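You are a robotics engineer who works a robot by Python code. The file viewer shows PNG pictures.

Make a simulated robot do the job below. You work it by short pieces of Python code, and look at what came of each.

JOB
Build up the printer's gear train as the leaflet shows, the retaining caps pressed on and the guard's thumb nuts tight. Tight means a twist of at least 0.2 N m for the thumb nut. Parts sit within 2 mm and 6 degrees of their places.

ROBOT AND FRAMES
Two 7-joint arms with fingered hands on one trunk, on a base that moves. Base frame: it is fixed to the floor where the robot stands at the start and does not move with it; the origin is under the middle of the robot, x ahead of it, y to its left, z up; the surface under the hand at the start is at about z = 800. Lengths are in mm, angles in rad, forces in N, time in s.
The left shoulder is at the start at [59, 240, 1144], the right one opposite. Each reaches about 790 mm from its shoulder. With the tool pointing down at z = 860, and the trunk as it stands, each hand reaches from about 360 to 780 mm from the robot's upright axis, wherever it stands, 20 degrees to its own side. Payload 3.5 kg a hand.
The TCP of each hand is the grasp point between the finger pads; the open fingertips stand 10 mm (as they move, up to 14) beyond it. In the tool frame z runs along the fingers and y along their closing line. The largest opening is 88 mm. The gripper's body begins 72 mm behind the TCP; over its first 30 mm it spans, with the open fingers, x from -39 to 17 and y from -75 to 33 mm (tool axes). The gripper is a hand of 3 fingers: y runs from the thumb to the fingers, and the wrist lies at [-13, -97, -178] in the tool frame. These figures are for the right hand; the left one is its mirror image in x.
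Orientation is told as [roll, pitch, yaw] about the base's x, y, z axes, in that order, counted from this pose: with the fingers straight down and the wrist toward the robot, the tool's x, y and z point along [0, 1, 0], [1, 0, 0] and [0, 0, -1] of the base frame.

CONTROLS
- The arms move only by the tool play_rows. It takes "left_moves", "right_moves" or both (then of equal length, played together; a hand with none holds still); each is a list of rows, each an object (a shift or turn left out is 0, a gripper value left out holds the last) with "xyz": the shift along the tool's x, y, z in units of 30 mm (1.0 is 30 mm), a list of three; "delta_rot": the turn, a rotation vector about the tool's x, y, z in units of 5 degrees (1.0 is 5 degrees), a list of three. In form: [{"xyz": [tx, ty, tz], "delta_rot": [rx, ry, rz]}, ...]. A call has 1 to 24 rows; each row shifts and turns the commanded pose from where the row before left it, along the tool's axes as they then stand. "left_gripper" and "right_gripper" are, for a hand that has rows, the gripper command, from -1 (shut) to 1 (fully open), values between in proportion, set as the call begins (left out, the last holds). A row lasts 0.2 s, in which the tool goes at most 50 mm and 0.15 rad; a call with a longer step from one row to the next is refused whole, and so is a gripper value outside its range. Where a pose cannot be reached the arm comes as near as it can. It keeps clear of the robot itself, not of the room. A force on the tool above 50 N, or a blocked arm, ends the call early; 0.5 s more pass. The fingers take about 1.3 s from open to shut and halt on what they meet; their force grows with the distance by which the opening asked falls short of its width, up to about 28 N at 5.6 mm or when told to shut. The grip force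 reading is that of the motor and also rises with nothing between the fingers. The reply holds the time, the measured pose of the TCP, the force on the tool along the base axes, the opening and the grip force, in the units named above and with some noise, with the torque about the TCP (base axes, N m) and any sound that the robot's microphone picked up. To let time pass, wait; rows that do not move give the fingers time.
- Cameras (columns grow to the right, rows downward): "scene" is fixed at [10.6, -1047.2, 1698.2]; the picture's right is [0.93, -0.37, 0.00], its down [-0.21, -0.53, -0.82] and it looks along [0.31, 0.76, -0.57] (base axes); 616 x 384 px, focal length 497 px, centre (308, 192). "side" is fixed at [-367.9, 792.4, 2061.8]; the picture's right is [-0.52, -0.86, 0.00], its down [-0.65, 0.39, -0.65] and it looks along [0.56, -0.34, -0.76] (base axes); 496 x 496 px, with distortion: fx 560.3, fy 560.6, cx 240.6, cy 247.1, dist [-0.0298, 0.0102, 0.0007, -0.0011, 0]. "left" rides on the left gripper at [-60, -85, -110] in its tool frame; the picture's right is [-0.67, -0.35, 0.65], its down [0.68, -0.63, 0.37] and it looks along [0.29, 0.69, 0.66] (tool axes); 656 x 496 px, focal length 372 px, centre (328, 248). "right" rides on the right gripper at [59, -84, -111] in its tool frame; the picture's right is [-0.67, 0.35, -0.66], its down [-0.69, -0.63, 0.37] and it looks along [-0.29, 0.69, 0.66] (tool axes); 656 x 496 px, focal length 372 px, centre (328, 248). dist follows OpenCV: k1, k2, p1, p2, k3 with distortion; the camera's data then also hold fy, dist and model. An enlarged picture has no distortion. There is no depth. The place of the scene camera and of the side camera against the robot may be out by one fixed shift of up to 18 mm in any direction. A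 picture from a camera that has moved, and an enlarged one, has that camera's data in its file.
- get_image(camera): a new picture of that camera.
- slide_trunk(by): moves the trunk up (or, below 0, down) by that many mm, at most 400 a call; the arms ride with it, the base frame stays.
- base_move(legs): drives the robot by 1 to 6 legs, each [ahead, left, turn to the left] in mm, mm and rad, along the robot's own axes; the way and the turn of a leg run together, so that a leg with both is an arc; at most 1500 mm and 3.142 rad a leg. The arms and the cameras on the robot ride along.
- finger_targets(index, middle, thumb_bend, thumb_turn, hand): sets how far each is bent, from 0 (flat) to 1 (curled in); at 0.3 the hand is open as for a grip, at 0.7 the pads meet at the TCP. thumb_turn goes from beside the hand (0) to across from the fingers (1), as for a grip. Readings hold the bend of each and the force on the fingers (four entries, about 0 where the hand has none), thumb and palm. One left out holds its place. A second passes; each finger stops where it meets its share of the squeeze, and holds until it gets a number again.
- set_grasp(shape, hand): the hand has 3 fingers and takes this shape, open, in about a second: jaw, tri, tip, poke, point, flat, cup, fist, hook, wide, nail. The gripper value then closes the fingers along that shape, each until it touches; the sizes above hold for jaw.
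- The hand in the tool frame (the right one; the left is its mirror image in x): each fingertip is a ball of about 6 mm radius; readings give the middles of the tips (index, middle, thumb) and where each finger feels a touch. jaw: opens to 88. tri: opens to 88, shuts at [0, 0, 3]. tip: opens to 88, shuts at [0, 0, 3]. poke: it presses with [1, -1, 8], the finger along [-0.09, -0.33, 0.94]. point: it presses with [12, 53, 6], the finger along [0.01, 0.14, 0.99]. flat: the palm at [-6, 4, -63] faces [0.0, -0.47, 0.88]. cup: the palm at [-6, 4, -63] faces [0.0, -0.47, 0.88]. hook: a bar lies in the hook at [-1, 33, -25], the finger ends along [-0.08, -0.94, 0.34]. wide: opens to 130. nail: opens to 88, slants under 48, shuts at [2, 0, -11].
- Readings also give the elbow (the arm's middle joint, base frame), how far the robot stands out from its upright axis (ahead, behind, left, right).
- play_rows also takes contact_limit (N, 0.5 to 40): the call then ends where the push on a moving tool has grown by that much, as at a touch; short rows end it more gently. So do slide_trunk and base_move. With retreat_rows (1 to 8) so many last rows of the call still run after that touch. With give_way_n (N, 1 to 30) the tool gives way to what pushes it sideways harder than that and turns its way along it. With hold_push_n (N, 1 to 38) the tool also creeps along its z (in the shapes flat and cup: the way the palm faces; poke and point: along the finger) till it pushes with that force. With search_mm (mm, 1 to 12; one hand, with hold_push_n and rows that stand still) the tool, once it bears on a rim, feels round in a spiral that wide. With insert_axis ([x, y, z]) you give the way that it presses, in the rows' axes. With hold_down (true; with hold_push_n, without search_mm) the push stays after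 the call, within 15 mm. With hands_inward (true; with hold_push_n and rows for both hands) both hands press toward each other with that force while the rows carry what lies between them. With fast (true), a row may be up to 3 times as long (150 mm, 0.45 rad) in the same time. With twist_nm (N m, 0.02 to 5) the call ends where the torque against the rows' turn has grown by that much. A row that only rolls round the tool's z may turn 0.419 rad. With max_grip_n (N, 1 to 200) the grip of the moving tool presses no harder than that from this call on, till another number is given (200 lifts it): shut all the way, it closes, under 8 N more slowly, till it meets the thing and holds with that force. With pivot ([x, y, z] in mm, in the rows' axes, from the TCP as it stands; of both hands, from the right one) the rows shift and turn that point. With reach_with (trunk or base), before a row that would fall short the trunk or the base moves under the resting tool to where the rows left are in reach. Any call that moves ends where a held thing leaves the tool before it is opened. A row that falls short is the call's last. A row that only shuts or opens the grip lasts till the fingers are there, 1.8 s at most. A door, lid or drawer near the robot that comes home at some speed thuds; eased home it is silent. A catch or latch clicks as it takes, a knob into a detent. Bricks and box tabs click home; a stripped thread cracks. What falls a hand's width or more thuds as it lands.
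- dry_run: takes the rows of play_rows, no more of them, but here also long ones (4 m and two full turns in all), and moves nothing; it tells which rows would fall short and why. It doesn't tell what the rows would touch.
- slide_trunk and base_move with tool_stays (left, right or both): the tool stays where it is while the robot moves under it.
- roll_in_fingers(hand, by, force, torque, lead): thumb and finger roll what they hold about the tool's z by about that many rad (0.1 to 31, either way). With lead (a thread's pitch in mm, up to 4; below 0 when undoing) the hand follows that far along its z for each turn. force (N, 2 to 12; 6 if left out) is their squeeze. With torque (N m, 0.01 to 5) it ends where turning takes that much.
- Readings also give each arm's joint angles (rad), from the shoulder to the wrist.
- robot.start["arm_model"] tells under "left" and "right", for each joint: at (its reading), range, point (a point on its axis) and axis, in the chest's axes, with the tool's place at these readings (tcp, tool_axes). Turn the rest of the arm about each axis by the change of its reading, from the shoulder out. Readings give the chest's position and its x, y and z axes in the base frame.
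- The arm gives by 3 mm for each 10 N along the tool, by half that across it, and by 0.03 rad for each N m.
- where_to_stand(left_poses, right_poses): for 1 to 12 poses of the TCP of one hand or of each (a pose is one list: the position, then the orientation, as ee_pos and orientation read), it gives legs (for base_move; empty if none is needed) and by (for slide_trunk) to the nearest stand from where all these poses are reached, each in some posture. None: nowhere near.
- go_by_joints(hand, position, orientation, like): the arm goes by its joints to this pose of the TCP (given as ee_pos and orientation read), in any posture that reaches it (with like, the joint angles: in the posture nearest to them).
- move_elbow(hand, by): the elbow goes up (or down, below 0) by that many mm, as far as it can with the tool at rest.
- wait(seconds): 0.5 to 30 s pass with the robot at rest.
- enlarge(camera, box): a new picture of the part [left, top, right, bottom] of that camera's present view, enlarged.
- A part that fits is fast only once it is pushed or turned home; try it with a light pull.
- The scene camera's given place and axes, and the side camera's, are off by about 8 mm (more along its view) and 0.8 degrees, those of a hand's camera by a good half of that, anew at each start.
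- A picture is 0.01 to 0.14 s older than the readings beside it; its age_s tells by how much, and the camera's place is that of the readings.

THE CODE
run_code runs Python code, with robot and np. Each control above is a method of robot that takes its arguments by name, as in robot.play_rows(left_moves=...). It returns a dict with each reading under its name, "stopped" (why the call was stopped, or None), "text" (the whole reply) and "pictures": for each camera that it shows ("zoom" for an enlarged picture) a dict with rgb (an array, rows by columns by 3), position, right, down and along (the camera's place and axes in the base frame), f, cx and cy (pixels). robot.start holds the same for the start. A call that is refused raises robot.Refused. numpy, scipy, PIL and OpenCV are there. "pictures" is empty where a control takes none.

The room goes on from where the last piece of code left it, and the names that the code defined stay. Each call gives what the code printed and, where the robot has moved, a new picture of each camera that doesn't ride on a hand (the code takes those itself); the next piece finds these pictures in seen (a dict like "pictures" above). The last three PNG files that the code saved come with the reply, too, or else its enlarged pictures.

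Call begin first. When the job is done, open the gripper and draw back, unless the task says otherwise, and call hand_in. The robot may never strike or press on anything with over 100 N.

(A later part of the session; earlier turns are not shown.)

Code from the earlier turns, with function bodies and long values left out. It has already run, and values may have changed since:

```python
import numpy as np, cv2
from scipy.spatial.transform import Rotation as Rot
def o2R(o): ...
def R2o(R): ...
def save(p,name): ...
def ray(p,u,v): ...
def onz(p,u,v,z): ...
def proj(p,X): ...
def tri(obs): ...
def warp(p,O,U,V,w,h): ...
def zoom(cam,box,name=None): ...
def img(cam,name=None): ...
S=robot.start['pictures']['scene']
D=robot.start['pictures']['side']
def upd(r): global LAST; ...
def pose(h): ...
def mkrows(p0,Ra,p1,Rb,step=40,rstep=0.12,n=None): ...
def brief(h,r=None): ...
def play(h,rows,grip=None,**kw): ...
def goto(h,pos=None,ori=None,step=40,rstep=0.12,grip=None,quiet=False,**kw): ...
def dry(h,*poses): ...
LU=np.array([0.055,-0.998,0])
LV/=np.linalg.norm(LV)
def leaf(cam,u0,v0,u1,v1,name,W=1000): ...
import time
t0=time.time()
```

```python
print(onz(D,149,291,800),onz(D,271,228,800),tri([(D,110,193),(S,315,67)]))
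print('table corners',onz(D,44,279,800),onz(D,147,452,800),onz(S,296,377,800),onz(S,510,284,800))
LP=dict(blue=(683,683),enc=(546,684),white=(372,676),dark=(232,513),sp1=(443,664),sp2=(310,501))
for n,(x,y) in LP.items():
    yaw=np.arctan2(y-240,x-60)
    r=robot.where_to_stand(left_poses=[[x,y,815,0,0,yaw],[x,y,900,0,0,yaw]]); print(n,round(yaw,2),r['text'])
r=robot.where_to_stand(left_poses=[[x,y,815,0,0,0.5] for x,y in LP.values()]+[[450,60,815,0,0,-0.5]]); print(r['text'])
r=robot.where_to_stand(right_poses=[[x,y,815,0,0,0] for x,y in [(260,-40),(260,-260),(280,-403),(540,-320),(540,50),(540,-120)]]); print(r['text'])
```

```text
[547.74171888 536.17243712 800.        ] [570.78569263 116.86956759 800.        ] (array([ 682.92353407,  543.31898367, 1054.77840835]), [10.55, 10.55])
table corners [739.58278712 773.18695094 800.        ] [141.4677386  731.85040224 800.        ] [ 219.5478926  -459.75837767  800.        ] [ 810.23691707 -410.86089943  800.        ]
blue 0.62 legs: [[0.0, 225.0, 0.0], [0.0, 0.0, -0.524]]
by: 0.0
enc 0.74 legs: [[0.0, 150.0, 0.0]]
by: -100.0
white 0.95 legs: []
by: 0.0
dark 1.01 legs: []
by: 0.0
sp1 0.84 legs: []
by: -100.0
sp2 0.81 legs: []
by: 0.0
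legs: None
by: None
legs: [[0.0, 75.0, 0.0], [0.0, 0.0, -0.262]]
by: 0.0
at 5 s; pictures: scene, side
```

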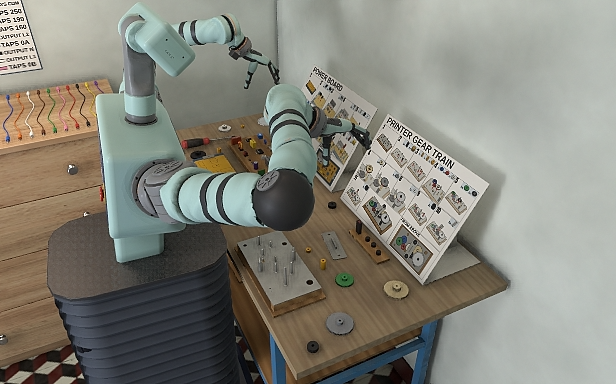

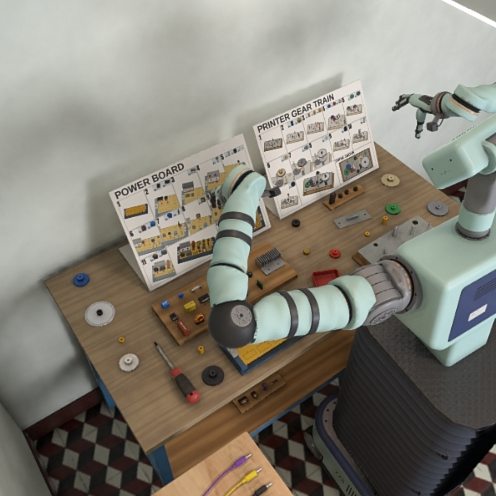

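```python
import pickle
CAL={'left':[],'right':[]}
def snap(h):
    r=upd(robot.wait(seconds=0.5)); p=img(h); p=dict(p); p['ee']=np.array(r[h+'_ee_pos']); p['ori']=np.array(r[h+'_orientation']); return p
posesL=[([430,360,1100],[0,0,0]),([430,420,1020],[0,0,0.4]),([420,330,1000],[0,-0.3,0.0]),([420,260,1020],[0,0,-0.4]),([430,400,1020],[0.35,0,0.1]),([420,340,1020],[-0.3,0,0.1]),([400,400,1000],[0,0.3,0.2]),([420,450,1020],[0,-0.1,0.8]),([440,330,960],[0,0,0.1])]
for P in posesL: print(dry('left',P).split('\n')[0])
```

```text
every row is in reach
every row is in reach
every row is in reach
every row is in reach
every row is in reach
every row is in reach
every row is in reach
every row is in reach
every row is in reach
at 5 s; pictures: scene, side
```

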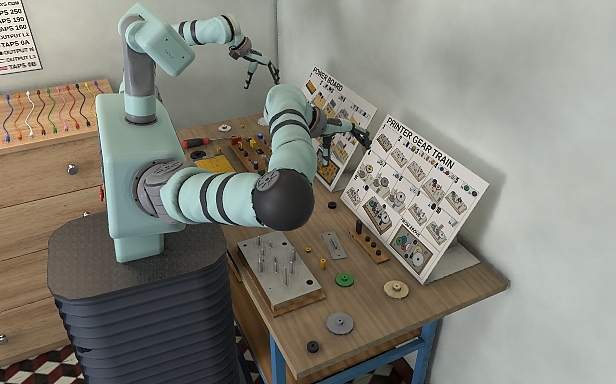

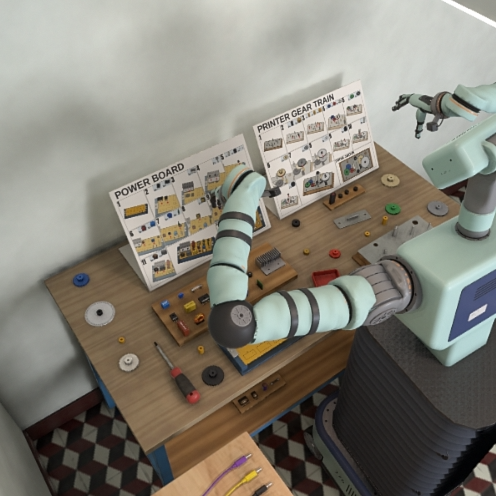

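```python
def tile(ims,nc,name,s=1.0):
    ims=[np.asarray(i['rgb'] if isinstance(i,dict) else i).astype('uint8') for i in ims]
    if s!=1: ims=[cv2.resize(i,None,fx=s,fy=s,interpolation=cv2.INTER_AREA if s<1 else cv2.INTER_CUBIC) for i in ims]
    H=max(i.shape[0] for i in ims);W=max(i.shape[1] for i in ims)
    nr=(len(ims)+nc-1)//nc; out=np.zeros((nr*H,nc*W,3),'uint8')
    for k,i in enumerate(ims): out[(k//nc)*H:(k//nc)*H+i.shape[0],(k%nc)*W:(k%nc)*W+i.shape[1]]=i
    save(out,name)
for P in posesL:
    r=goto('left',*P)
    if r['stopped']: break
    CAL['left'].append(snap('left'))
tile(CAL['left'],3,'a.png',0.7)
```

```text
left t=6.4 pos [427.3, 358.1, 1100.5] ori [0.0, 0.002, 0.001] F [0.2, 0.2, 0.1] M [0.0, -0.03, -0.03] open 87.6 grip 0.0 stop=None
left t=9.1 pos [431.6, 422.3, 1023.0] ori [0.004, -0.005, 0.395] F [0.0, -0.1, -0.5] M [-0.02, 0.01, 0.01] open 87.6 grip 0.0 stop=None
left t=11.7 pos [418.5, 328.5, 999.8] ori [-0.002, -0.304, 0.002] F [0.0, -0.4, 0.3] M [0.02, 0.0, 0.02] open 87.6 grip 0.0 stop=None
left t=13.7 pos [420.8, 262.0, 1018.2] ori [0.006, 0.006, -0.401] F [0.6, 0.4, 0.2] M [0.02, 0.02, -0.01] open 87.6 grip 0.0 stop=None
left t=15.9 pos [431.8, 400.1, 1020.2] ori [0.343, -0.001, 0.096] F [0.0, -0.1, -0.2] M [-0.06, -0.01, 0.01] open 87.6 grip 0.0 stop=None
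left t=18.2 pos [418.4, 340.4, 1019.6] ori [-0.299, 0.001, 0.105] F [-1.1, 0.7, -0.3] M [-0.01, -0.02, 0.0] open 87.6 grip 0.1 stop=None
left t=20.0 pos [400.6, 398.5, 998.8] ori [0.003, 0.303, 0.203] F [0.6, 0.3, -0.4] M [-0.02, -0.01, -0.01] open 87.6 grip 0.1 stop=None
left t=22.4 pos [419.0, 450.3, 1021.9] ori [0.007, -0.099, 0.801] F [0.4, 0.2, 0.6] M [0.02, -0.02, -0.01] open 87.6 grip 0.2 stop=None
left t=24.5 pos [439.4, 329.6, 958.4] ori [-0.002, 0.0, 0.102] F [0.4, -0.8, 0.4] M [-0.03, -0.01, -0.03] open 87.6 grip 0.0 stop=None
at 25 s; pictures: scene, side, a.png
```

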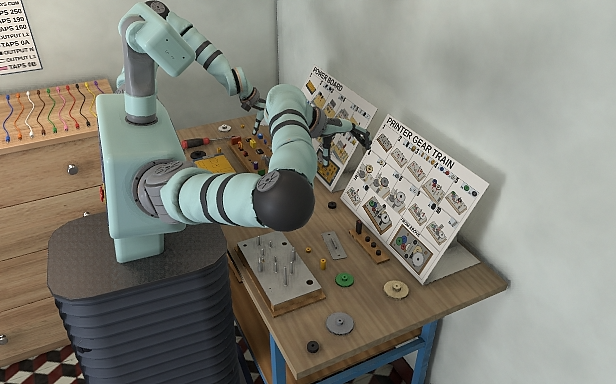

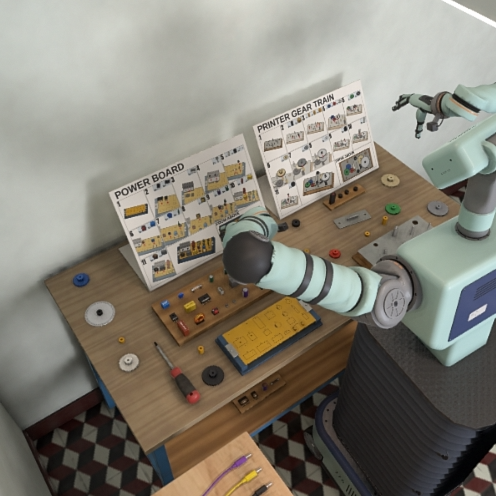

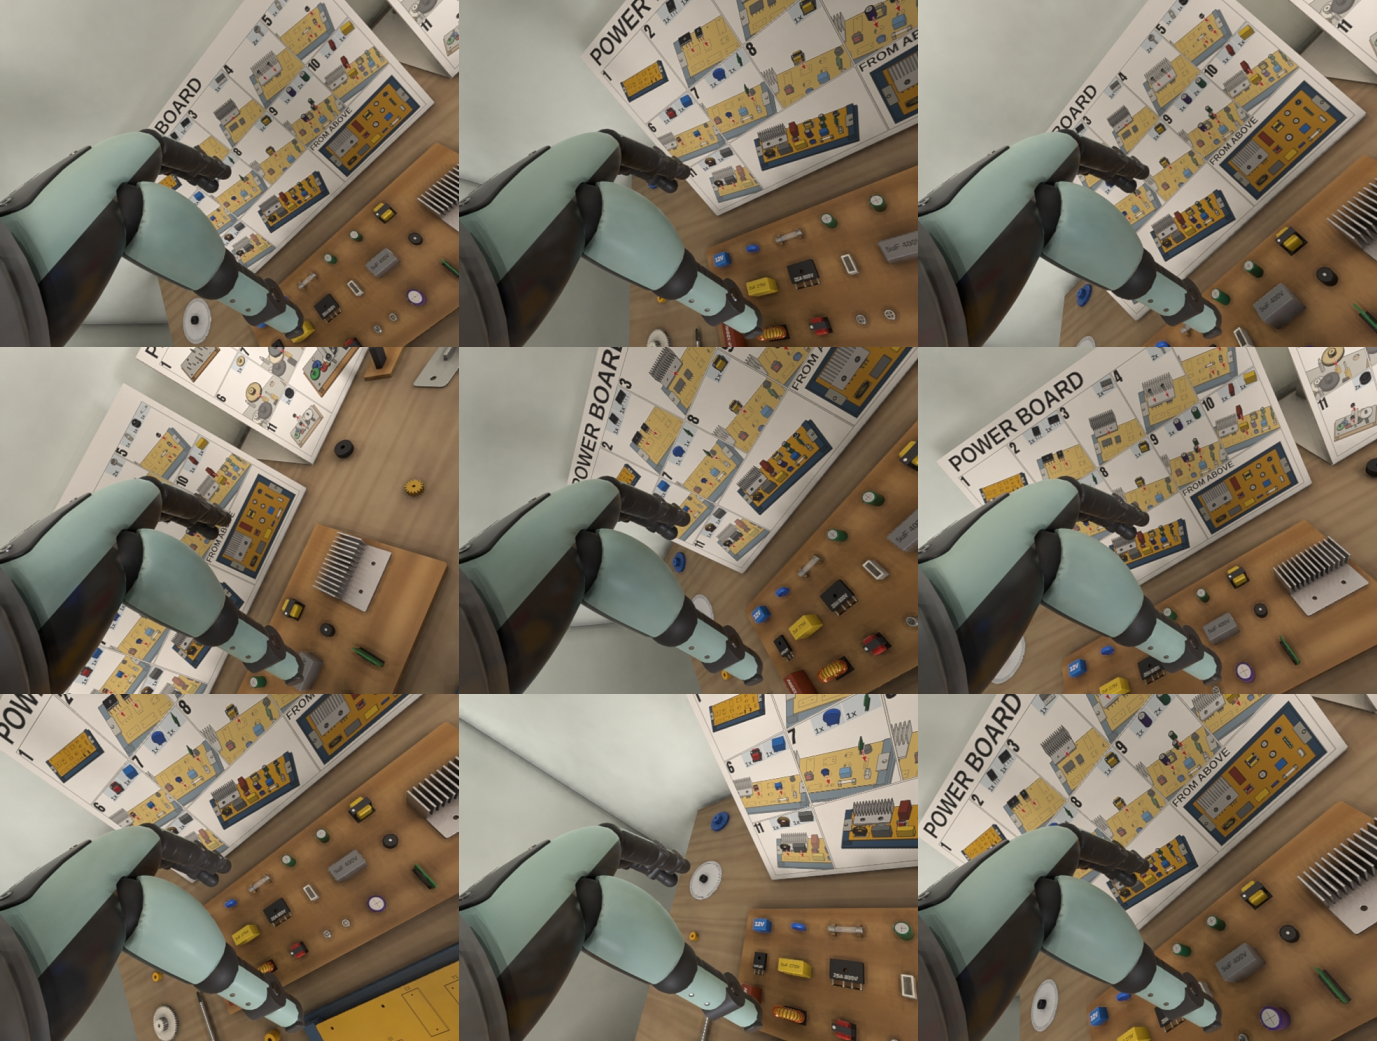

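```python
h3=r'''
from scipy.optimize import least_squares
HE={'left':np.zeros(7),'right':np.zeros(7)}
def camM(p):
    M=np.array([p['right'],p['down'],p['along']],float).T
    U,s,Vt=np.linalg.svd(M); return U@Vt
def corr(p,x):
    M=camM(p); q=dict(p)
    q['position']=np.array(p['position'],float)+M@x[3:6]
    M2=M@Rot.from_rotvec(x[:3]).as_matrix()
    q['right'],q['down'],q['along']=M2.T
    if len(x)>6: q['f']=p['f']*(1+x[6])
    return q
def handmask(h):
    m=np.ones((496,656),'uint8')
    poly=np.array([(0,285),(120,205),(190,178),(235,178),(340,230),(340,270),(310,285),(310,330),(350,375),(412,415),(445,470),(445,496),(395,496),(310,440),(255,425),(180,380),(100,496),(0,496)])
    if h=='right': poly=np.array([(656,205),(560,160),(460,150),(330,212),(330,250),(355,275),(365,290),(335,345),(265,375),(230,440),(240,470),(270,470),(345,440),(420,395),(520,335),(600,440),(656,496)])
    cv2.fillPoly(m,[poly.astype('int32')],0); return cv2.erode(m,np.ones((9,9),'uint8'),borderValue=0)
def nrm(a):
    g=cv2.cvtColor(a,cv2.COLOR_RGB2GRAY).astype('float32')
    g=cv2.GaussianBlur(g,(0,0),1.2)
    m=cv2.GaussianBlur(g,(0,0),15); return np.clip(128+160*(g-m)/(m+10),0,255).astype('uint8')
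def planematch(views,h,x,O,U,V,w,hh,lev=4):
    W=[];Ms=[];cs=[corr(p,x) for p in views]
    for c in cs:
        W.append(nrm(warp(c,O,U,V,w,hh)))
        c2=dict(c); c2['rgb']=handmask(h)*255
        Ms.append(cv2.erode((warp(c2,O,U,V,w,hh)>200).astype('uint8'),np.ones((25,25),'uint8'),borderValue=0))
    out=[]
    for i in range(len(cs)):
        for j in range(i+1,len(cs)):
            m=Ms[i]&Ms[j]
            if m.sum()<3000: continue
            f=cv2.goodFeaturesToTrack(W[i],150,0.1,14,mask=m,blockSize=9)
            if f is None: continue
            g,s,e=cv2.calcOpticalFlowPyrLK(W[i],W[j],f,None,winSize=(25,25),maxLevel=lev)
            b,s2,e2=cv2.calcOpticalFlowPyrLK(W[j],W[i],g,None,winSize=(25,25),maxLevel=lev)
            ok=(s[:,0]>0)&(s2[:,0]>0)&(np.linalg.norm(b-f,axis=2)[:,0]<0.3)&(e[:,0]<14)
            if ok.sum()<5: continue
            f=f[ok,0];g=g[ok,0]
            out.append((i,j,proj(cs[i],O+f[:,:1]*U+f[:,1:]*V),proj(cs[j],O+g[:,:1]*U+g[:,1:]*V)))
    return out
def rays(c,q):
    d=np.array(c['along'])+((q[:,:1]-c['cx'])/c['f'])*np.array(c['right'])+((q[:,1:]-c['cy'])/c['f'])*np.array(c['down'])
    return np.array(c['position']),d
def fithe(views,groups,x0,fitf=False):
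    def planes(z): 
        o=[]
        for k,(m,O,U,V) in enumerate(groups):
            n=np.cross(U,V);n/=np.linalg.norm(n); a=z[7+3*k:10+3*k]
            n2=n+a[0]*U/np.linalg.norm(U)+a[1]*V/np.linalg.norm(V); n2/=np.linalg.norm(n2)
            o.append((O+n*a[2],n2))
        return o
    def res(z):
        x=z[:7].copy()
        cs=[corr(p,x) for p in views]; R=[]
        for (m,_,_,_),(O2,n2) in zip(groups,planes(z)):
            for i,j,a,b in m:
                o,d=rays(cs[i],a); X=o+d*(((O2-o)@n2)/(d@n2))[:,None]
                R.append((proj(cs[j],X)-b).ravel())
        R.append([x[6]*(1 if fitf else 1e6)])
        return np.concatenate(R)
    z0=np.r_[x0,np.zeros(3*len(groups))]
    s=least_squares(res,z0,loss='soft_l1',f_scale=0.3,x_scale=np.r_[[1e-3]*3,[1]*3,1e-3,[1e-3,1e-3,1]*len(groups)])
    r=res(s.x); print('n',len(r)//2,'med',np.median(abs(r)).round(3),'p90',np.percentile(abs(r),90).round(3),'x',s.x[:7].round(4))
    return s.x[:7],planes(s.x)
'''
open('h3.py','w').write(h3); exec(h3)
def calleaf(h,O,U,V,its=3):
    x=HE[h].copy()
    for it in range(its):
        m=planematch(CAL[h],h,x,O,U*0.5,V*0.5,800,570,lev=4 if it==0 else 1)
        x,pl=fithe(CAL[h],[(m,O,U,V)],x)
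        O,n=pl[0]; U=U-n*(U@n);U/=np.linalg.norm(U); V=np.cross(n,U)
    fithe(CAL[h],[(m,O,U,V)],x,True)
    return x,O,U,V
xl,O2,U2,V2=calleaf('left',np.array([690,530,1050.]),LU.copy(),LV.copy())
print(O2,U2,V2)
tile([warp(corr(p,xl),O2,U2,V2,400,285) for p in CAL['left']],3,'a.png')
```

```text
n 2241 med 0.436 p90 1.39 x [-2.0000e-04  1.0500e-02 -8.2000e-03 -7.4207e+00 -4.1187e+00 -2.6839e+00
 -0.0000e+00]
n 2751 med 0.457 p90 1.444 x [ 6.0000e-04  1.0800e-02 -8.2000e-03 -7.6418e+00 -3.9429e+00 -2.5723e+00
  0.0000e+00]
n 2753 med 0.454 p90 1.444 x [ 5.0000e-04  1.0800e-02 -8.1000e-03 -7.6478e+00 -3.9596e+00 -2.5781e+00
  0.0000e+00]
n 2753 med 0.455 p90 1.445 x [ 5.0000e-04  1.0900e-02 -8.1000e-03 -7.6891e+00 -3.9830e+00 -2.7554e+00
  6.0000e-04]
[ 692.14421859  530.11412441 1048.84890812] [ 0.06163688 -0.99809089 -0.00393397] [-0.50990724 -0.02810043 -0.8597703 ]
at 25 s; pictures: a.png
```

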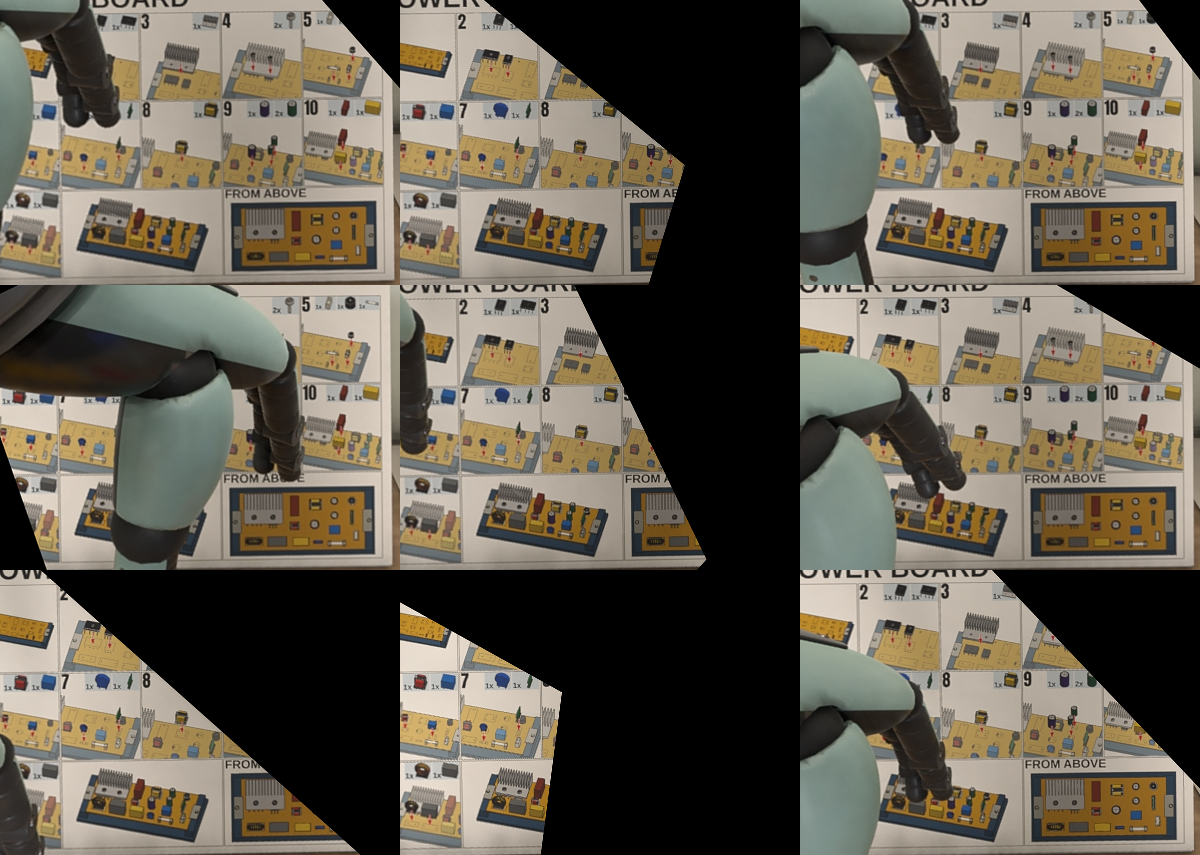

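```python
def fitviews(views,m,O,U,V,x0,sr=0.002,st=1.0):
    n=np.cross(U,V); N=len(views)
    def res(z):
        x=np.r_[z[:6],0]; a=z[6:9]; n2=n+a[0]*U+a[1]*V; O2=O+n*a[2]
        E=z[9:].reshape(N,6)
        cs=[corr(corr(p,x),e) for p,e in zip(views,E)];R=[]
        for i,j,aa,b in m:
            o,d=rays(cs[i],aa); X=o+d*(((O2-o)@n2)/(d@n2))[:,None]
            R.append((proj(cs[j],X)-b).ravel()/0.3)
        R.append((E/np.r_[[sr]*3,[st]*3]).ravel())
        return np.concatenate(R)
    s=least_squares(res,np.r_[x0[:6],np.zeros(3+6*N)],loss='soft_l1',x_scale='jac')
    r=res(s.x)[:-6*N]*0.3; print('med',np.median(abs(r)).round(3),'p90',np.percentile(abs(r),90).round(3),s.x[:9].round(4))
    E=s.x[9:].reshape(N,6)
    np.set_printoptions(suppress=True,linewidth=160)
    for p,e in zip(views,E): print((camM(p)@e[:3]*1000).round(1),(camM(p)@e[3:]).round(2))
    return np.r_[s.x[:6],0]
m=planematch(CAL['left'],'left',xl,O2,U2*.5,V2*.5,800,570,lev=1)
xl2=fitviews(CAL['left'],m,O2,U2,V2,xl)
for p in CAL['left']:
    R=o2R(p['ori']); print((R.T@(p['position']-p['ee'])).round(2),(R.T@p['along']).round(4),(R.T@p['right']).round(4))
```

```text
med 0.039 p90 0.117 [ 3.8000e-03  4.3000e-03 -8.2000e-03 -5.4212e+00 -3.2783e+00 -2.8686e+00
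 -7.4000e-03 -1.3400e-02 -5.5142e+00]
[ 1.1 -0.5  0.8] [-0.96 -0.38 -0.37]
[-0.3  0.8 -0.7] [ 0.75 -0.81 -0.4 ]
[ 0.4 -2.2  1.2] [-0.17 -0.13 -0.81]
[-0.1  1.8 -1.4] [-0.01 -0.52  0.33]
[0.9 0.7 0.5] [0.18 0.16 0.57]
[-1.7  0.9  1.4] [ 0.35 -0.17 -0.36]
[ 0.2 -1.  -0.5] [0.1  0.68 0.13]
[ 0.2  0.3 -0.4] [-0.02  0.18  0.35]
[-1.  -0.6 -0.3] [-0.09  0.9   0.6 ]
[ -58.97  -83.5  -112.02] [0.2828 0.6956 0.6605] [-0.6687 -0.3506  0.6556]
[ -59.67  -86.05 -109.87] [0.2855 0.6945 0.6602] [-0.6702 -0.3477  0.6557]
[ -59.41  -83.4  -110.88] [0.2844 0.694  0.6615] [-0.6696 -0.3501  0.6551]
[ -60.98  -84.07 -110.25] [0.287  0.6964 0.6578] [-0.669  -0.3458  0.6579]
[ -60.83  -84.95 -110.16] [0.2866 0.6938 0.6606] [-0.6708 -0.3469  0.6554]
[ -60.53  -84.87 -109.79] [0.2844 0.6954 0.66  ] [-0.6681 -0.3498  0.6566]
[ -61.18  -84.31 -111.13] [0.2875 0.6916 0.6627] [-0.6686 -0.3505  0.6558]
[ -60.49  -83.85 -109.65] [0.2853 0.6939 0.6611] [-0.6694 -0.3495  0.6556]
[ -61.6   -85.41 -109.65] [0.2855 0.6945 0.6605] [-0.6681 -0.3499  0.6567]
at 25 s; pictures: none, as the robot has not moved
```

```python
def mount(views):
    T=np.mean([o2R(p['ori']).T@(p['position']-p['ee']) for p in views],0)
    M=Rot.from_matrix([o2R(p['ori']).T@camM(p) for p in views]).mean().as_matrix()
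    return T,M
def fromee(p,TM):
    q=dict(p);R=o2R(p['ori']); q['position']=p['ee']+R@TM[0]; q['right'],q['down'],q['along']=(R@TM[1]).T; return q
TMl=mount(CAL['left']); print(TMl)
v2=[fromee(p,TMl) for p in CAL['left']]
x,pl=fithe(v2,[(m,O2,U2,V2)],xl)
xl3=fitviews(v2,m,O2,U2,V2,x)
print(LAST['text'])
```

```text
(array([ -60.40622019,  -84.48963064, -110.37725598]), array([[-0.66917902,  0.68609061,  0.28544547],
       [-0.34898227, -0.62928777,  0.69441218],
       [ 0.65605702,  0.36507066,  0.66053963]]))
n 2753 med 0.573 p90 1.869 x [ 0.0043 -0.0037 -0.0079 -2.8155 -0.5679 -1.0537  0.    ]
med 0.039 p90 0.118 [ 0.0015  0.0025 -0.0078 -5.3906 -2.0456 -1.8093 -0.0104 -0.0125 -8.4764]
[ 0.3 -0.4 -1.8] [0.06 0.76 0.51]
[-0.5 -0.4  0.6] [-0.9  -0.9  -0.87]
[ 0.5 -0.8 -0. ] [0.67 1.02 0.27]
[-0.5 -0.2  0.1] [ 0.05 -0.73  0.11]
[-0.   0.5  3.1] [-0.27 -0.45 -0.04]
[-0.8 -0.3  0.2] [ 0.13 -0.33 -0.68]
[1.  2.4 1.1] [ 0.73 -0.12  0.6 ]
[ 0.6 -0.  -0.5] [ 0.66  0.65 -0.25]
[ 0.2  0.2 -1.1] [-0.93  0.04  0.25]
time: 25.0
left_ee_pos: [439.4, 329.8, 958.6]
left_orientation: [-0.004, 0.0, 0.104]
left_wrist_force: [-0.8, 0.2, -0.2]
left_mean force: [-0.11, 0.11, 0.03]
left_moment: [-0.04, 0.02, 0.01]
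left_opening: 87.6
left_grasp_force: 0.1
left_shape: jaw
left_bend: [0.3, 0.3, 0.3, 0.97]
left_finger forces: [0.1, 0.0, 0.0, 0.0, 0.0, 0.1]
left_fingertips: [[-5.8, 49.1, 2.1], [9.7, 49.3, 3.4], [0.4, -49.6, 1.0]]
left_joint angles: [-0.506, 2.278, 0.358, 2.232, 1.199, -0.74, 1.705]
left_elbow: [150.3, 471.9, 1307.3]
right_ee_pos: [448.0, -200.5, 1151.2]
right_orientation: [-0.001, -0.299, 0.004]
right_wrist_force: [0.3, -0.8, -0.2]
right_mean force: [-0.08, -0.47, -0.33]
right_moment: [0.02, -0.02, 0.0]
right_opening: 87.6
right_grasp_force: 0.1
right_shape: jaw
right_bend: [0.3, 0.3, 0.3, 0.97]
right_finger forces: [0.0, 0.1, 0.1, 0.0, 0.0, 0.0]
right_fingertips: [[4.5, 49.0, 2.0], [-10.2, 49.7, 2.9], [-0.9, -49.8, 1.1]]
right_joint angles: [1.915, 1.557, -1.234, 2.424, -2.438, 1.614, -2.218]
right_elbow: [199.6, -485.8, 1278.1]
trunk travel left (down, up): [-225.0, 230.0]
robot x, y, heading: [0.7, -2.4, 0.0]
stands out: [506.0, 230.0, 549.0, 549.0]
chest position: [14.2, 1.0, 1147.7]
chest axes: [[0.9898, -0.0001, -0.1426], [0.0001, 1.0, -0.0001], [0.1426, 0.0001, 0.9898]]
at 25 s; pictures: none, as the robot has not moved
```

```python
HE['left']=xl2
Z={'xyz':[0,0,0],'delta_rot':[0,0,0]}
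def grip(h,g,n=1,**kw): return play(h,[Z]*n,g,**kw)
def gval(mm): return float(np.clip(mm/44-1,-1,1))
ims=[]
for sh in ['jaw','tri','tip','nail']:
    r=upd(robot.set_grasp(shape=sh,hand='left')); print(sh,r['left_fingertips'],r['left_opening'])
    for mm in (50,30,20,12,0):
        r=grip('left',gval(mm),2); print('  ',mm,r['left_fingertips'],r['left_opening'],r['left_bend'],r['left_grasp_force'])
        if mm in(30,12): ims.append(img('left')['rgb'][150:450,180:520])
tile(ims,4,'a.png')
```

```text
jaw [[-5.8, 49.1, 2.1], [9.7, 49.3, 3.4], [0.4, -49.6, 1.0]] 87.6
   50 [[-5.0, 30.5, 2.8], [8.5, 31.7, 2.8], [0.3, -29.5, 2.9]] 47.8 [0.48, 0.48, 0.49, 1.0] 0.0
   30 [[-6.2, 21.8, 3.3], [8.5, 20.7, 3.0], [0.0, -20.7, 2.1]] 31.0 [0.57, 0.57, 0.55, 1.0] 0.1
   20 [[-5.5, 16.1, 3.4], [9.8, 16.1, 3.4], [-0.4, -15.9, 1.9]] 20.0 [0.61, 0.61, 0.6, 1.0] 0.1
   12 [[-5.0, 12.4, 2.8], [8.0, 12.1, 2.9], [0.6, -11.1, 2.0]] 11.0 [0.65, 0.65, 0.65, 1.0] 0.1
   0 [[-5.0, 0.1, 2.1], [9.0, 1.7, 1.4], [2.0, 2.7, 0.8]] 0.1 [0.72, 0.72, 0.7, 1.0] 27.7
tri [[-7.4, 43.7, 4.0], [8.4, 44.1, 5.4], [-0.5, -41.8, 4.6]] 82.0
   50 [[-8.1, 31.6, 4.1], [7.3, 31.4, 2.4], [0.4, -31.4, 3.8]] 49.8 [0.47, 0.47, 0.47, 1.0] 0.0
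   30 [[-6.7, 20.7, 3.3], [7.5, 20.6, 3.2], [0.0, -20.9, 3.0]] 28.3 [0.57, 0.57, 0.57, 1.0] 0.2
   20 [[-6.8, 14.6, 3.5], [7.1, 14.3, 2.6], [-0.3, -14.0, 2.1]] 20.2 [0.62, 0.62, 0.62, 1.0] 0.1
   12 [[-7.2, 12.0, 4.2], [7.5, 12.8, 2.2], [0.2, -11.5, 2.0]] 11.4 [0.64, 0.65, 0.65, 1.0] 0.0
   0 [[-6.0, 0.2, 2.9], [7.5, 0.4, 2.2], [1.0, 0.7, 0.1]] 0.0 [0.71, 0.72, 0.74, 1.0] 27.7
tip [[-1.6, 45.0, 3.6], [7.3, -3.5, -37.4], [1.6, -44.1, 3.7]] 79.9
   50 [[-0.3, 29.9, 3.0], [7.5, -3.1, -39.4], [-0.2, -30.7, 2.1]] 47.8 [0.47, 0.93, 0.49, 1.0] 0.0
   30 [[0.0, 20.0, 2.5], [6.3, -2.7, -39.4], [0.2, -22.1, 1.9]] 30.0 [0.57, 0.93, 0.56, 1.0] 0.0
   20 [[-0.4, 14.8, 3.3], [6.3, -2.7, -39.4], [-0.3, -16.5, 2.3]] 21.2 [0.61, 0.93, 0.61, 1.0] 0.1
   12 [[-0.7, 10.2, 2.6], [6.3, -2.7, -39.4], [0.3, -11.2, 2.4]] 11.9 [0.66, 0.93, 0.65, 1.0] 0.2
   0 [[-3.3, -10.5, -2.8], [6.9, -2.8, -43.3], [3.5, 5.1, -3.2]] 0.0 [0.76, 0.95, 0.76, 1.0] 28.2
nail [[1.9, 45.6, 2.8], [8.4, -3.0, -39.7], [0.3, -43.0, 3.3]] 78.3
   50 [[-1.3, 28.9, -9.7], [8.4, -3.0, -39.7], [0.2, -30.7, -10.2]] 50.0 [0.55, 0.93, 0.38, 1.0] 0.1
   30 [[-1.2, 20.6, -11.0], [7.4, -2.7, -39.6], [-0.9, -20.7, -11.8]] 30.0 [0.67, 0.93, 0.49, 1.0] 0.1
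   20 [[-1.7, 16.3, -12.0], [6.4, -3.7, -39.5], [-1.8, -16.0, -11.9]] 20.1 [0.71, 0.93, 0.5, 1.0] 0.0
   12 [[-1.6, 12.6, -10.7], [6.4, -3.7, -39.5], [-1.7, -13.0, -12.3]] 11.3 [0.73, 0.93, 0.5, 1.0] 0.0
   0 [[-3.9, 1.7, -11.0], [7.0, -3.5, -43.1], [-2.6, -4.6, -11.7]] 0.1 [0.76, 0.95, 0.55, 1.0] 27.8
at 55 s; pictures: scene, side, a.png
```

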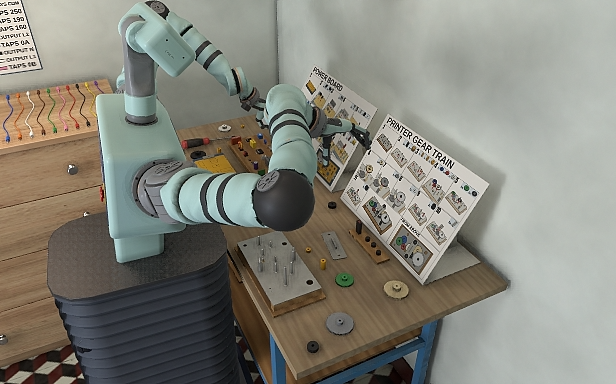

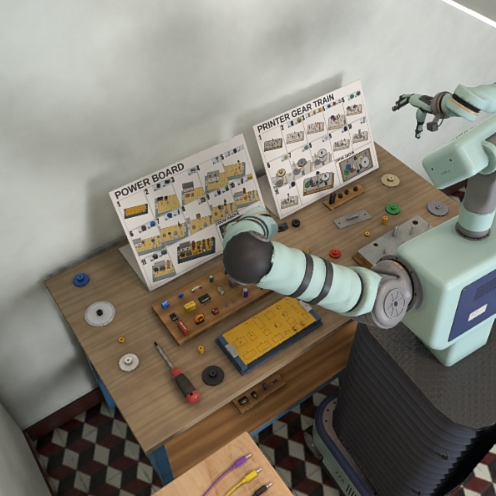

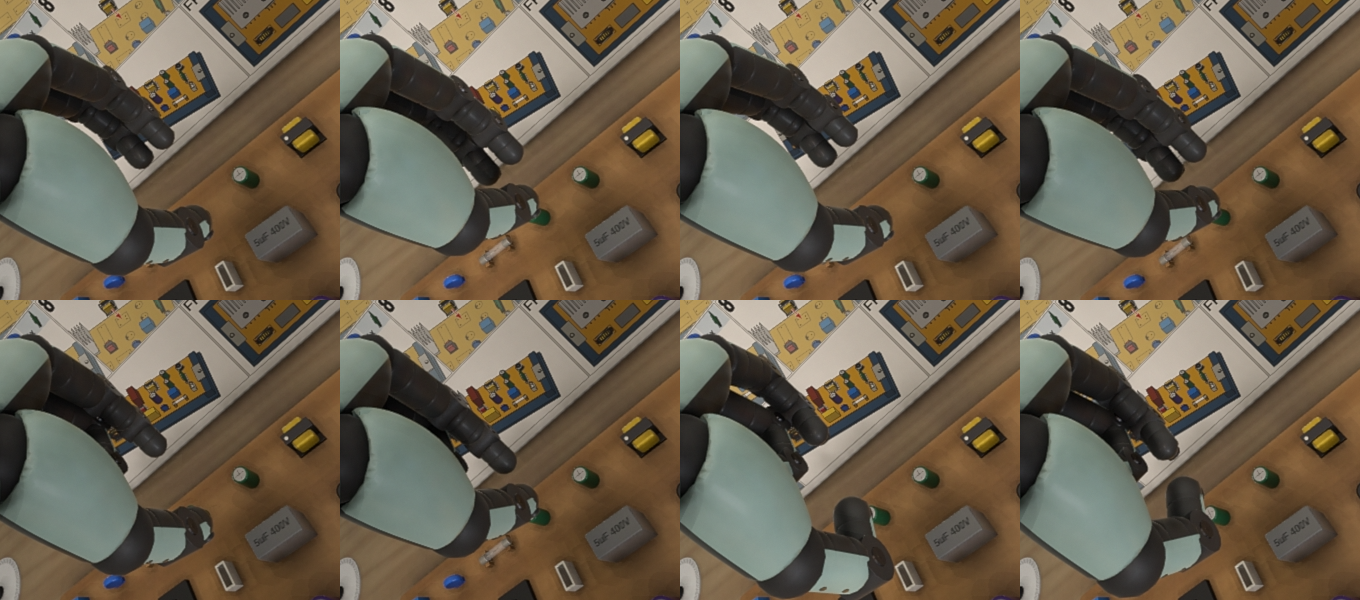

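```python
r=upd(robot.set_grasp(shape='tri',hand='left'))
goto('left',[380,420,1020],[0,0,0.5])
p=zoom('side',[200,270,496,496],'a.png')
p=zoom('scene',[20,180,330,384],'b.png')
for z in(100,200,300): print(z,onz(D,313,420,z),onz(D,345,496,z))
for z in(750,800,850,900): print(z,onz(S,48,240,z),onz(S,215,217,z),onz(S,227,258,z),onz(S,57,302,z),onz(D,357,325,z),onz(D,420,390,z))
```

```text
left t=57.7 pos [380.9, 420.5, 1019.7] ori [-0.001, -0.003, 0.494] F [0.5, -0.5, -0.4] M [-0.02, -0.01, -0.04] open 82.4 grip 0.2 stop=None
100 [217.43405314 129.433862   100.        ] [-55.20203039 193.83687713 100.        ]
200 [187.59747178 163.22762987 200.        ] [-71.14137026 224.34779174 200.        ]
300 [157.76089042 197.02139773 300.        ] [-87.08071013 254.85870636 300.        ]
750 [-282.26063642  273.14863389  750.        ] [198.10849103 199.26762922 750.        ] [186.21838209   1.50249569 750.        ] [-254.63733194    1.56077332  750.        ] [182.37985518  84.88131552 750.        ] [-53.62740224  70.07931709 750.        ]
800 [-266.81765834  203.52468146  800.        ] [188.22088868 133.53953234 800.        ] [176.95776292 -53.79715079 800.        ] [-240.65097189  -53.74194622  800.        ] [161.40562682 111.84879092 800.        ] [-65.6060803   97.61097904 800.        ]
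850 [-251.37468025  133.90072903  850.        ] [178.33328632  67.81143546 850.        ] [ 167.69714374 -109.09679726  850.        ] [-226.66461184 -109.04466576  850.        ] [140.43139847 138.81626631 850.        ] [-77.58475837 125.14264099 850.        ]
900 [-235.93170216   64.2767766   900.        ] [168.44568397   2.08333858 900.        ] [ 158.43652456 -164.39644373  900.        ] [-212.67825179 -164.34738529  900.        ] [119.45717011 165.78374171 900.        ] [-89.56343644 152.67430294 900.        ]
at 58 s; pictures: scene, side, a.png, b.png
```

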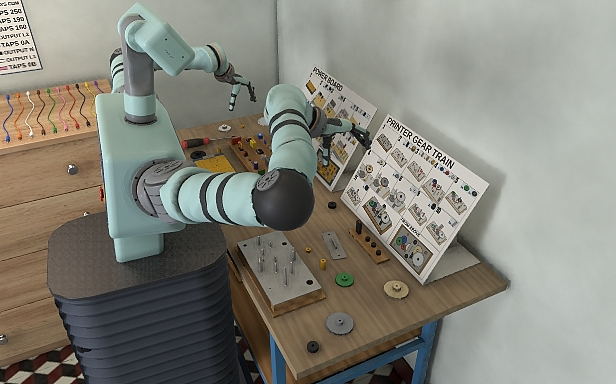

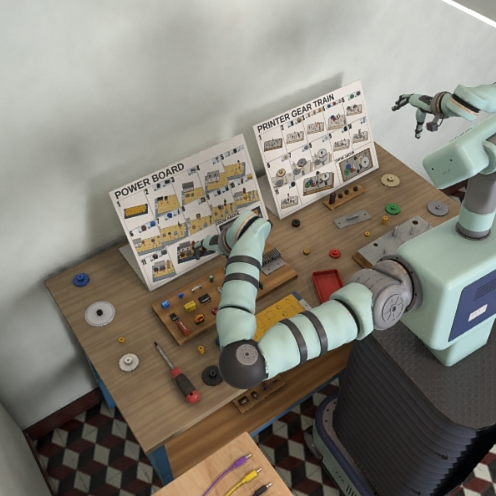

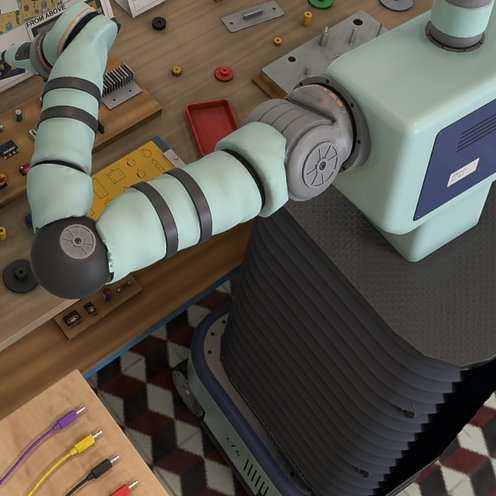

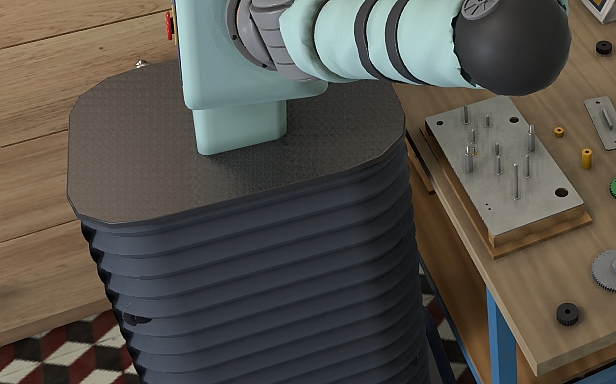

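```python
r=upd(robot.base_move(legs=[[-30,0,0],[0,0,0.06],[0,200,0]],contact_limit=15)); print(r['stopped'],r['robot x, y, heading'],brief('left'),brief('right'))
for n,(x,y) in LP.items():
  for yaw in (0.3,0.7):
    r=robot.where_to_stand(left_poses=[[x,y,815,0,0,yaw],[x,y,900,0,0,yaw]]); print(n,round(yaw,2),r['text'].replace('\n',' '))
p=snap('left'); save(p,'a.png'); CAL['left'].append(p)
```

```text
None [-40.8, 200.2, 0.063] left t=63.8 pos [308.9, 642.2, 1020.5] ori [-0.002, -0.001, 0.558] F [0.5, -0.1, 0.2] M [0.0, 0.05, -0.01] open 82.4 grip 0.1 stop=None right t=63.8 pos [418.4, 26.4, 1151.5] ori [-0.002, -0.3, 0.07] F [0.4, 0.0, -0.9] M [-0.02, 0.01, -0.03] open 87.6 grip 0.1 stop=None
blue 0.3 legs: [[0.0, 0.0, -0.262]] by: -200.0
blue 0.7 legs: [[0.0, 0.0, -0.262]] by: -200.0
enc 0.3 legs: [[75.0, 0.0, 0.0]] by: 0.0
enc 0.7 legs: [[75.0, 0.0, 0.0]] by: 0.0
white 0.3 legs: [] by: 0.0
white 0.7 legs: [] by: 0.0
dark 0.3 legs: [] by: 100.0
dark 0.7 legs: [] by: 100.0
sp1 0.3 legs: [] by: 0.0
sp1 0.7 legs: [] by: 0.0
sp2 0.3 legs: [] by: 0.0
sp2 0.7 legs: [] by: 0.0
at 64 s; pictures: scene, side, a.png
```

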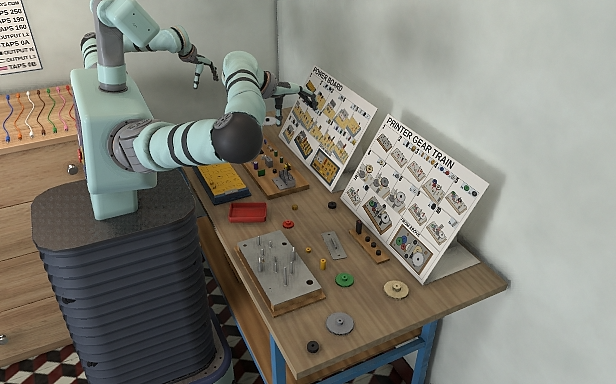

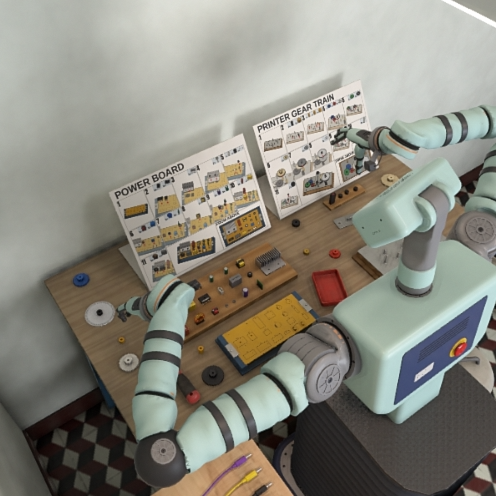

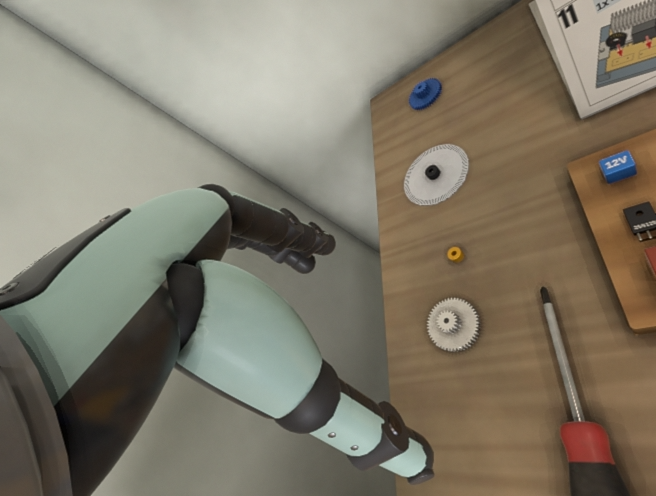

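```python
def C(p,h): return corr(p,HE[h])
def look(h,X,rad,name=None):
    "enlarged, calibrated picture round world point X (rad in mm)"
    p=C(img(h),h) if h in HE else img(h)
    u,v=proj(p,np.array(X,float)); d=(np.array(X)-p['position'])@p['along']; s=rad*p['f']/d
    H,W=p['rgb'].shape[:2]; sy=max(s,H/12); sx=sy*W/H
    l=np.clip(u-sx,0,max(0,W-2*sx));t=np.clip(v-sy,0,max(0,H-2*sy))
    z=zoom(h,[l,t,min(W,l+2*sx),min(H,t+2*sy)])
    z=C(z,h) if h in HE else z
    if name: save(z,name)
    return z
VW={}
for k,(P,names) in enumerate([(([330,660,930],[0,0,0.4]),['white','sp1','enc']),(([400,730,930],[0,0,-0.1]),['sp1','enc','blue']),(([370,640,930],[0,0.2,1.1]),['white','sp1','enc'])]):
    t=dry('left',P).split('\n')[0]; print(t)
    if 'every' not in t: continue
    goto('left',*P); p=snap('left'); CAL['left'].append(p); VW[k]=C(p,'left')
tile(list(VW.values()),2,'a.png')
```

```text
every row is in reach
left t=65.4 pos [329.9, 658.8, 932.3] ori [0.004, -0.002, 0.398] F [1.1, -0.1, -0.2] M [-0.01, 0.0, 0.02] open 82.4 grip 0.1 stop=None
every row is in reach
left t=67.5 pos [401.3, 729.8, 932.3] ori [-0.007, -0.004, -0.098] F [0.8, 0.1, 0.0] M [-0.01, 0.01, 0.02] open 82.4 grip 0.0 stop=None
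every row is in reach
left t=70.6 pos [370.0, 640.6, 931.8] ori [0.0, 0.193, 1.1] F [-0.6, 0.1, 0.4] M [0.03, -0.02, 0.01] open 82.4 grip 0.1 stop=None
at 71 s; pictures: scene, side, a.png
```

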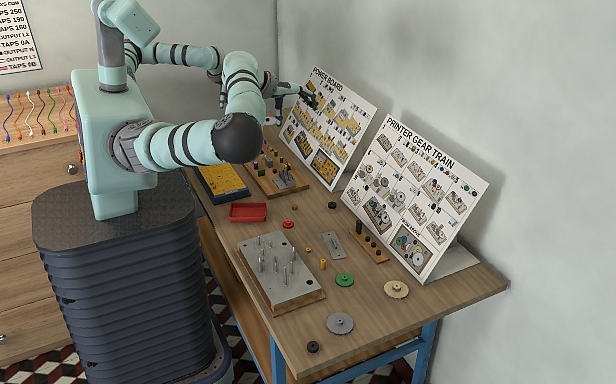

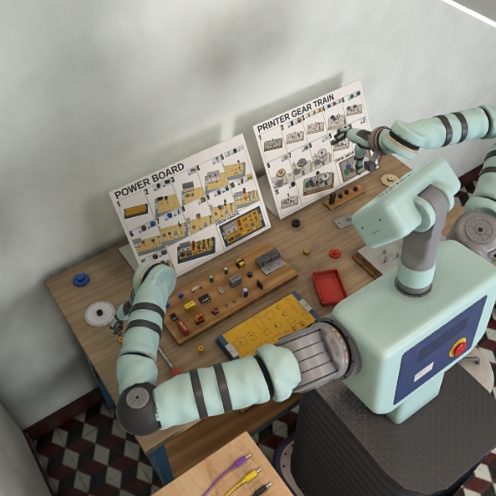

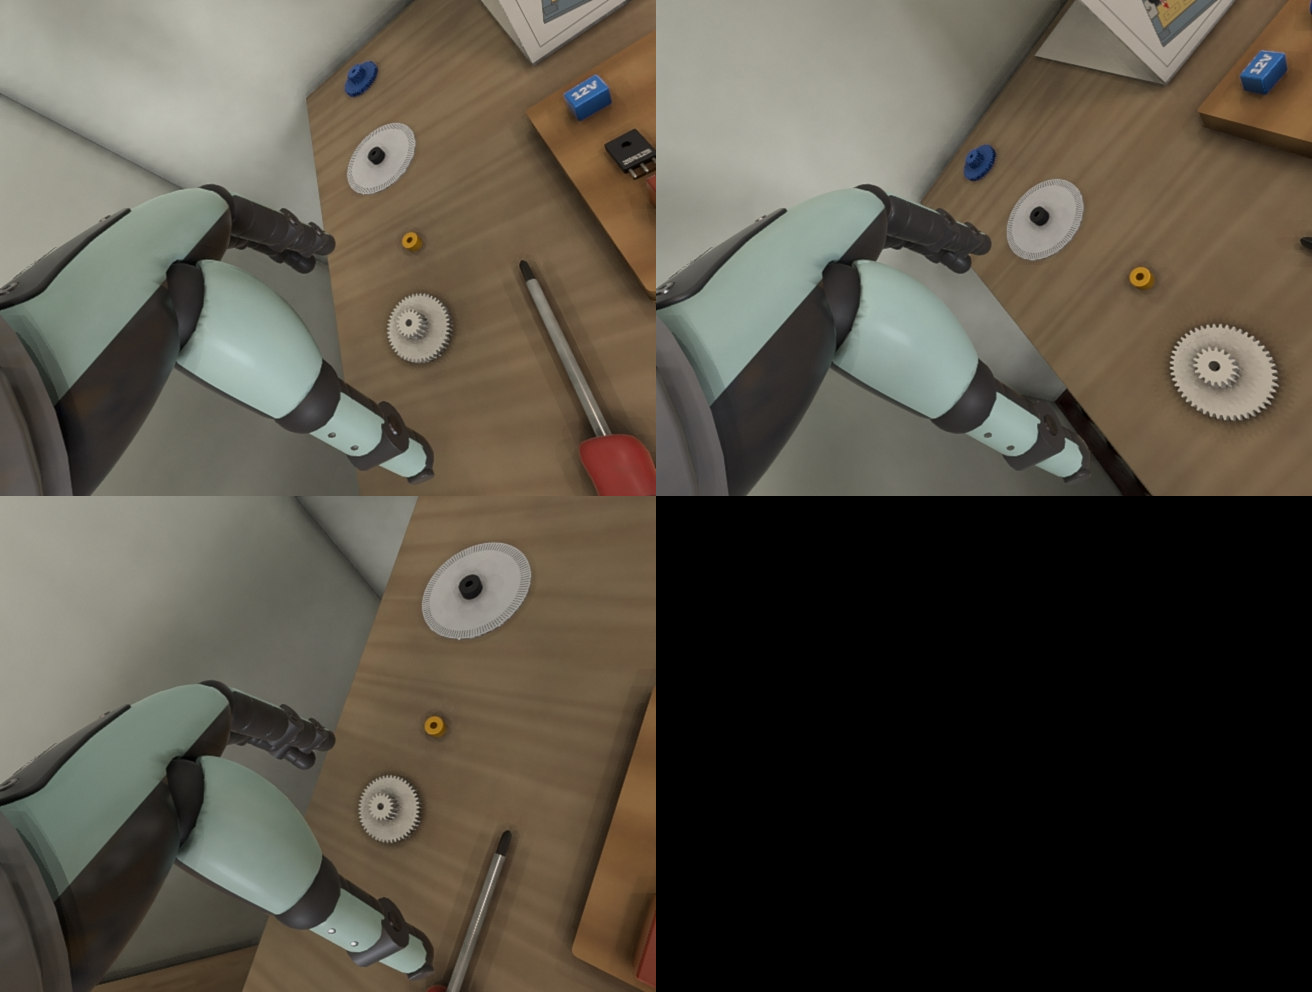

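```python
Xw,e=tri([(VW[0],408.5,323),(VW[1],1214-656,366),(VW[2],380.5,806.5-496)]); print('white',Xw,e)
Xs,e=tri([(VW[0],409.5,240),(VW[1],1139.5-656,276.5),(VW[2],433.5,725.5-496)]); print('sp1',Xs,e)
Xe,e=tri([(VW[0],374,153.5),(VW[1],1037-656,214),(VW[2],469,584-496)]); print('enc',Xe,e)
Xb,e=tri([(VW[0],355.5,72.5),(VW[1],973-656,158)]); print('blue',Xb,e)
print('leaf corner',tri([(VW[0],532,64),(VW[1],1166-656,83)]))
def circ(c,r,n=72,nv=None):
    a=np.linspace(0,2*np.pi,n,endpoint=False); P=np.stack([np.cos(a),np.sin(a),0*a],1)*r
    if nv is not None: P=P@Rot.align_vectors([nv],[[0,0,1]])[0].as_matrix().T
    return np.asarray(c,float)+P
def draw(p,items,s=1):
    a=np.asarray(p['rgb']).astype('uint8').copy()
    if s!=1: a=cv2.resize(a,None,fx=s,fy=s,interpolation=cv2.INTER_CUBIC)
    for P,col in items:
        q=(proj(p,np.atleast_2d(P))+0.5)*s-0.5
        for u,v in q:
            if abs(u)<1e4 and abs(v)<1e4: cv2.circle(a,(int(u*16),int(v*16)),14,col,-1,cv2.LINE_AA,4)
    return a
def vert(p,X,hw=30,zlo=-22,zhi=22,s=12):
    "picture laid on the upright plane through X that faces the camera; grid 5 mm"
    d=np.array(X)-p['position']; d[2]=0; d/=np.linalg.norm(d); U=np.array([d[1],-d[0],0])
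    a=warp(p,np.array(X)-U*hw+[0,0,zhi],U/s,np.array([0,0,-1])/s,int(2*hw*s),int((zhi-zlo)*s)); return a
def top(p,X,hw=30,s=10):
    return warp(p,np.array(X,float)+[hw,hw,0],np.array([0,-1,0])/s,np.array([-1,0,0])/s,int(2*hw*s),int(2*hw*s))
zw=look('left',Xw,30); zs=look('left',Xs,15); ze=look('left',Xe,40)
tile([top(zw,Xw,32),top(zs,Xs,16,20),top(ze,Xe,40,8),vert(zw,Xw,32,-40,20,10),vert(zs,Xs,16,-20,10,20),vert(ze,Xe,40,-50,25,8)],3,'a.png')
```

```text
white [369.7415731  687.47216392 815.01006472] [0.78, 0.86, 0.39]
sp1 [439.66511619 677.63908571 806.68522387] [0.79, 0.84, 0.24]
enc [551.15252523 695.35835502 807.46918795] [0.71, 0.9, 0.25]
blue [687.79797055 699.8939627  810.17693026] [0.97, 0.97]
leaf corner (array([543.16374524, 548.67211742, 805.32341557]), [0.8, 0.8])
at 71 s; pictures: a.png
```

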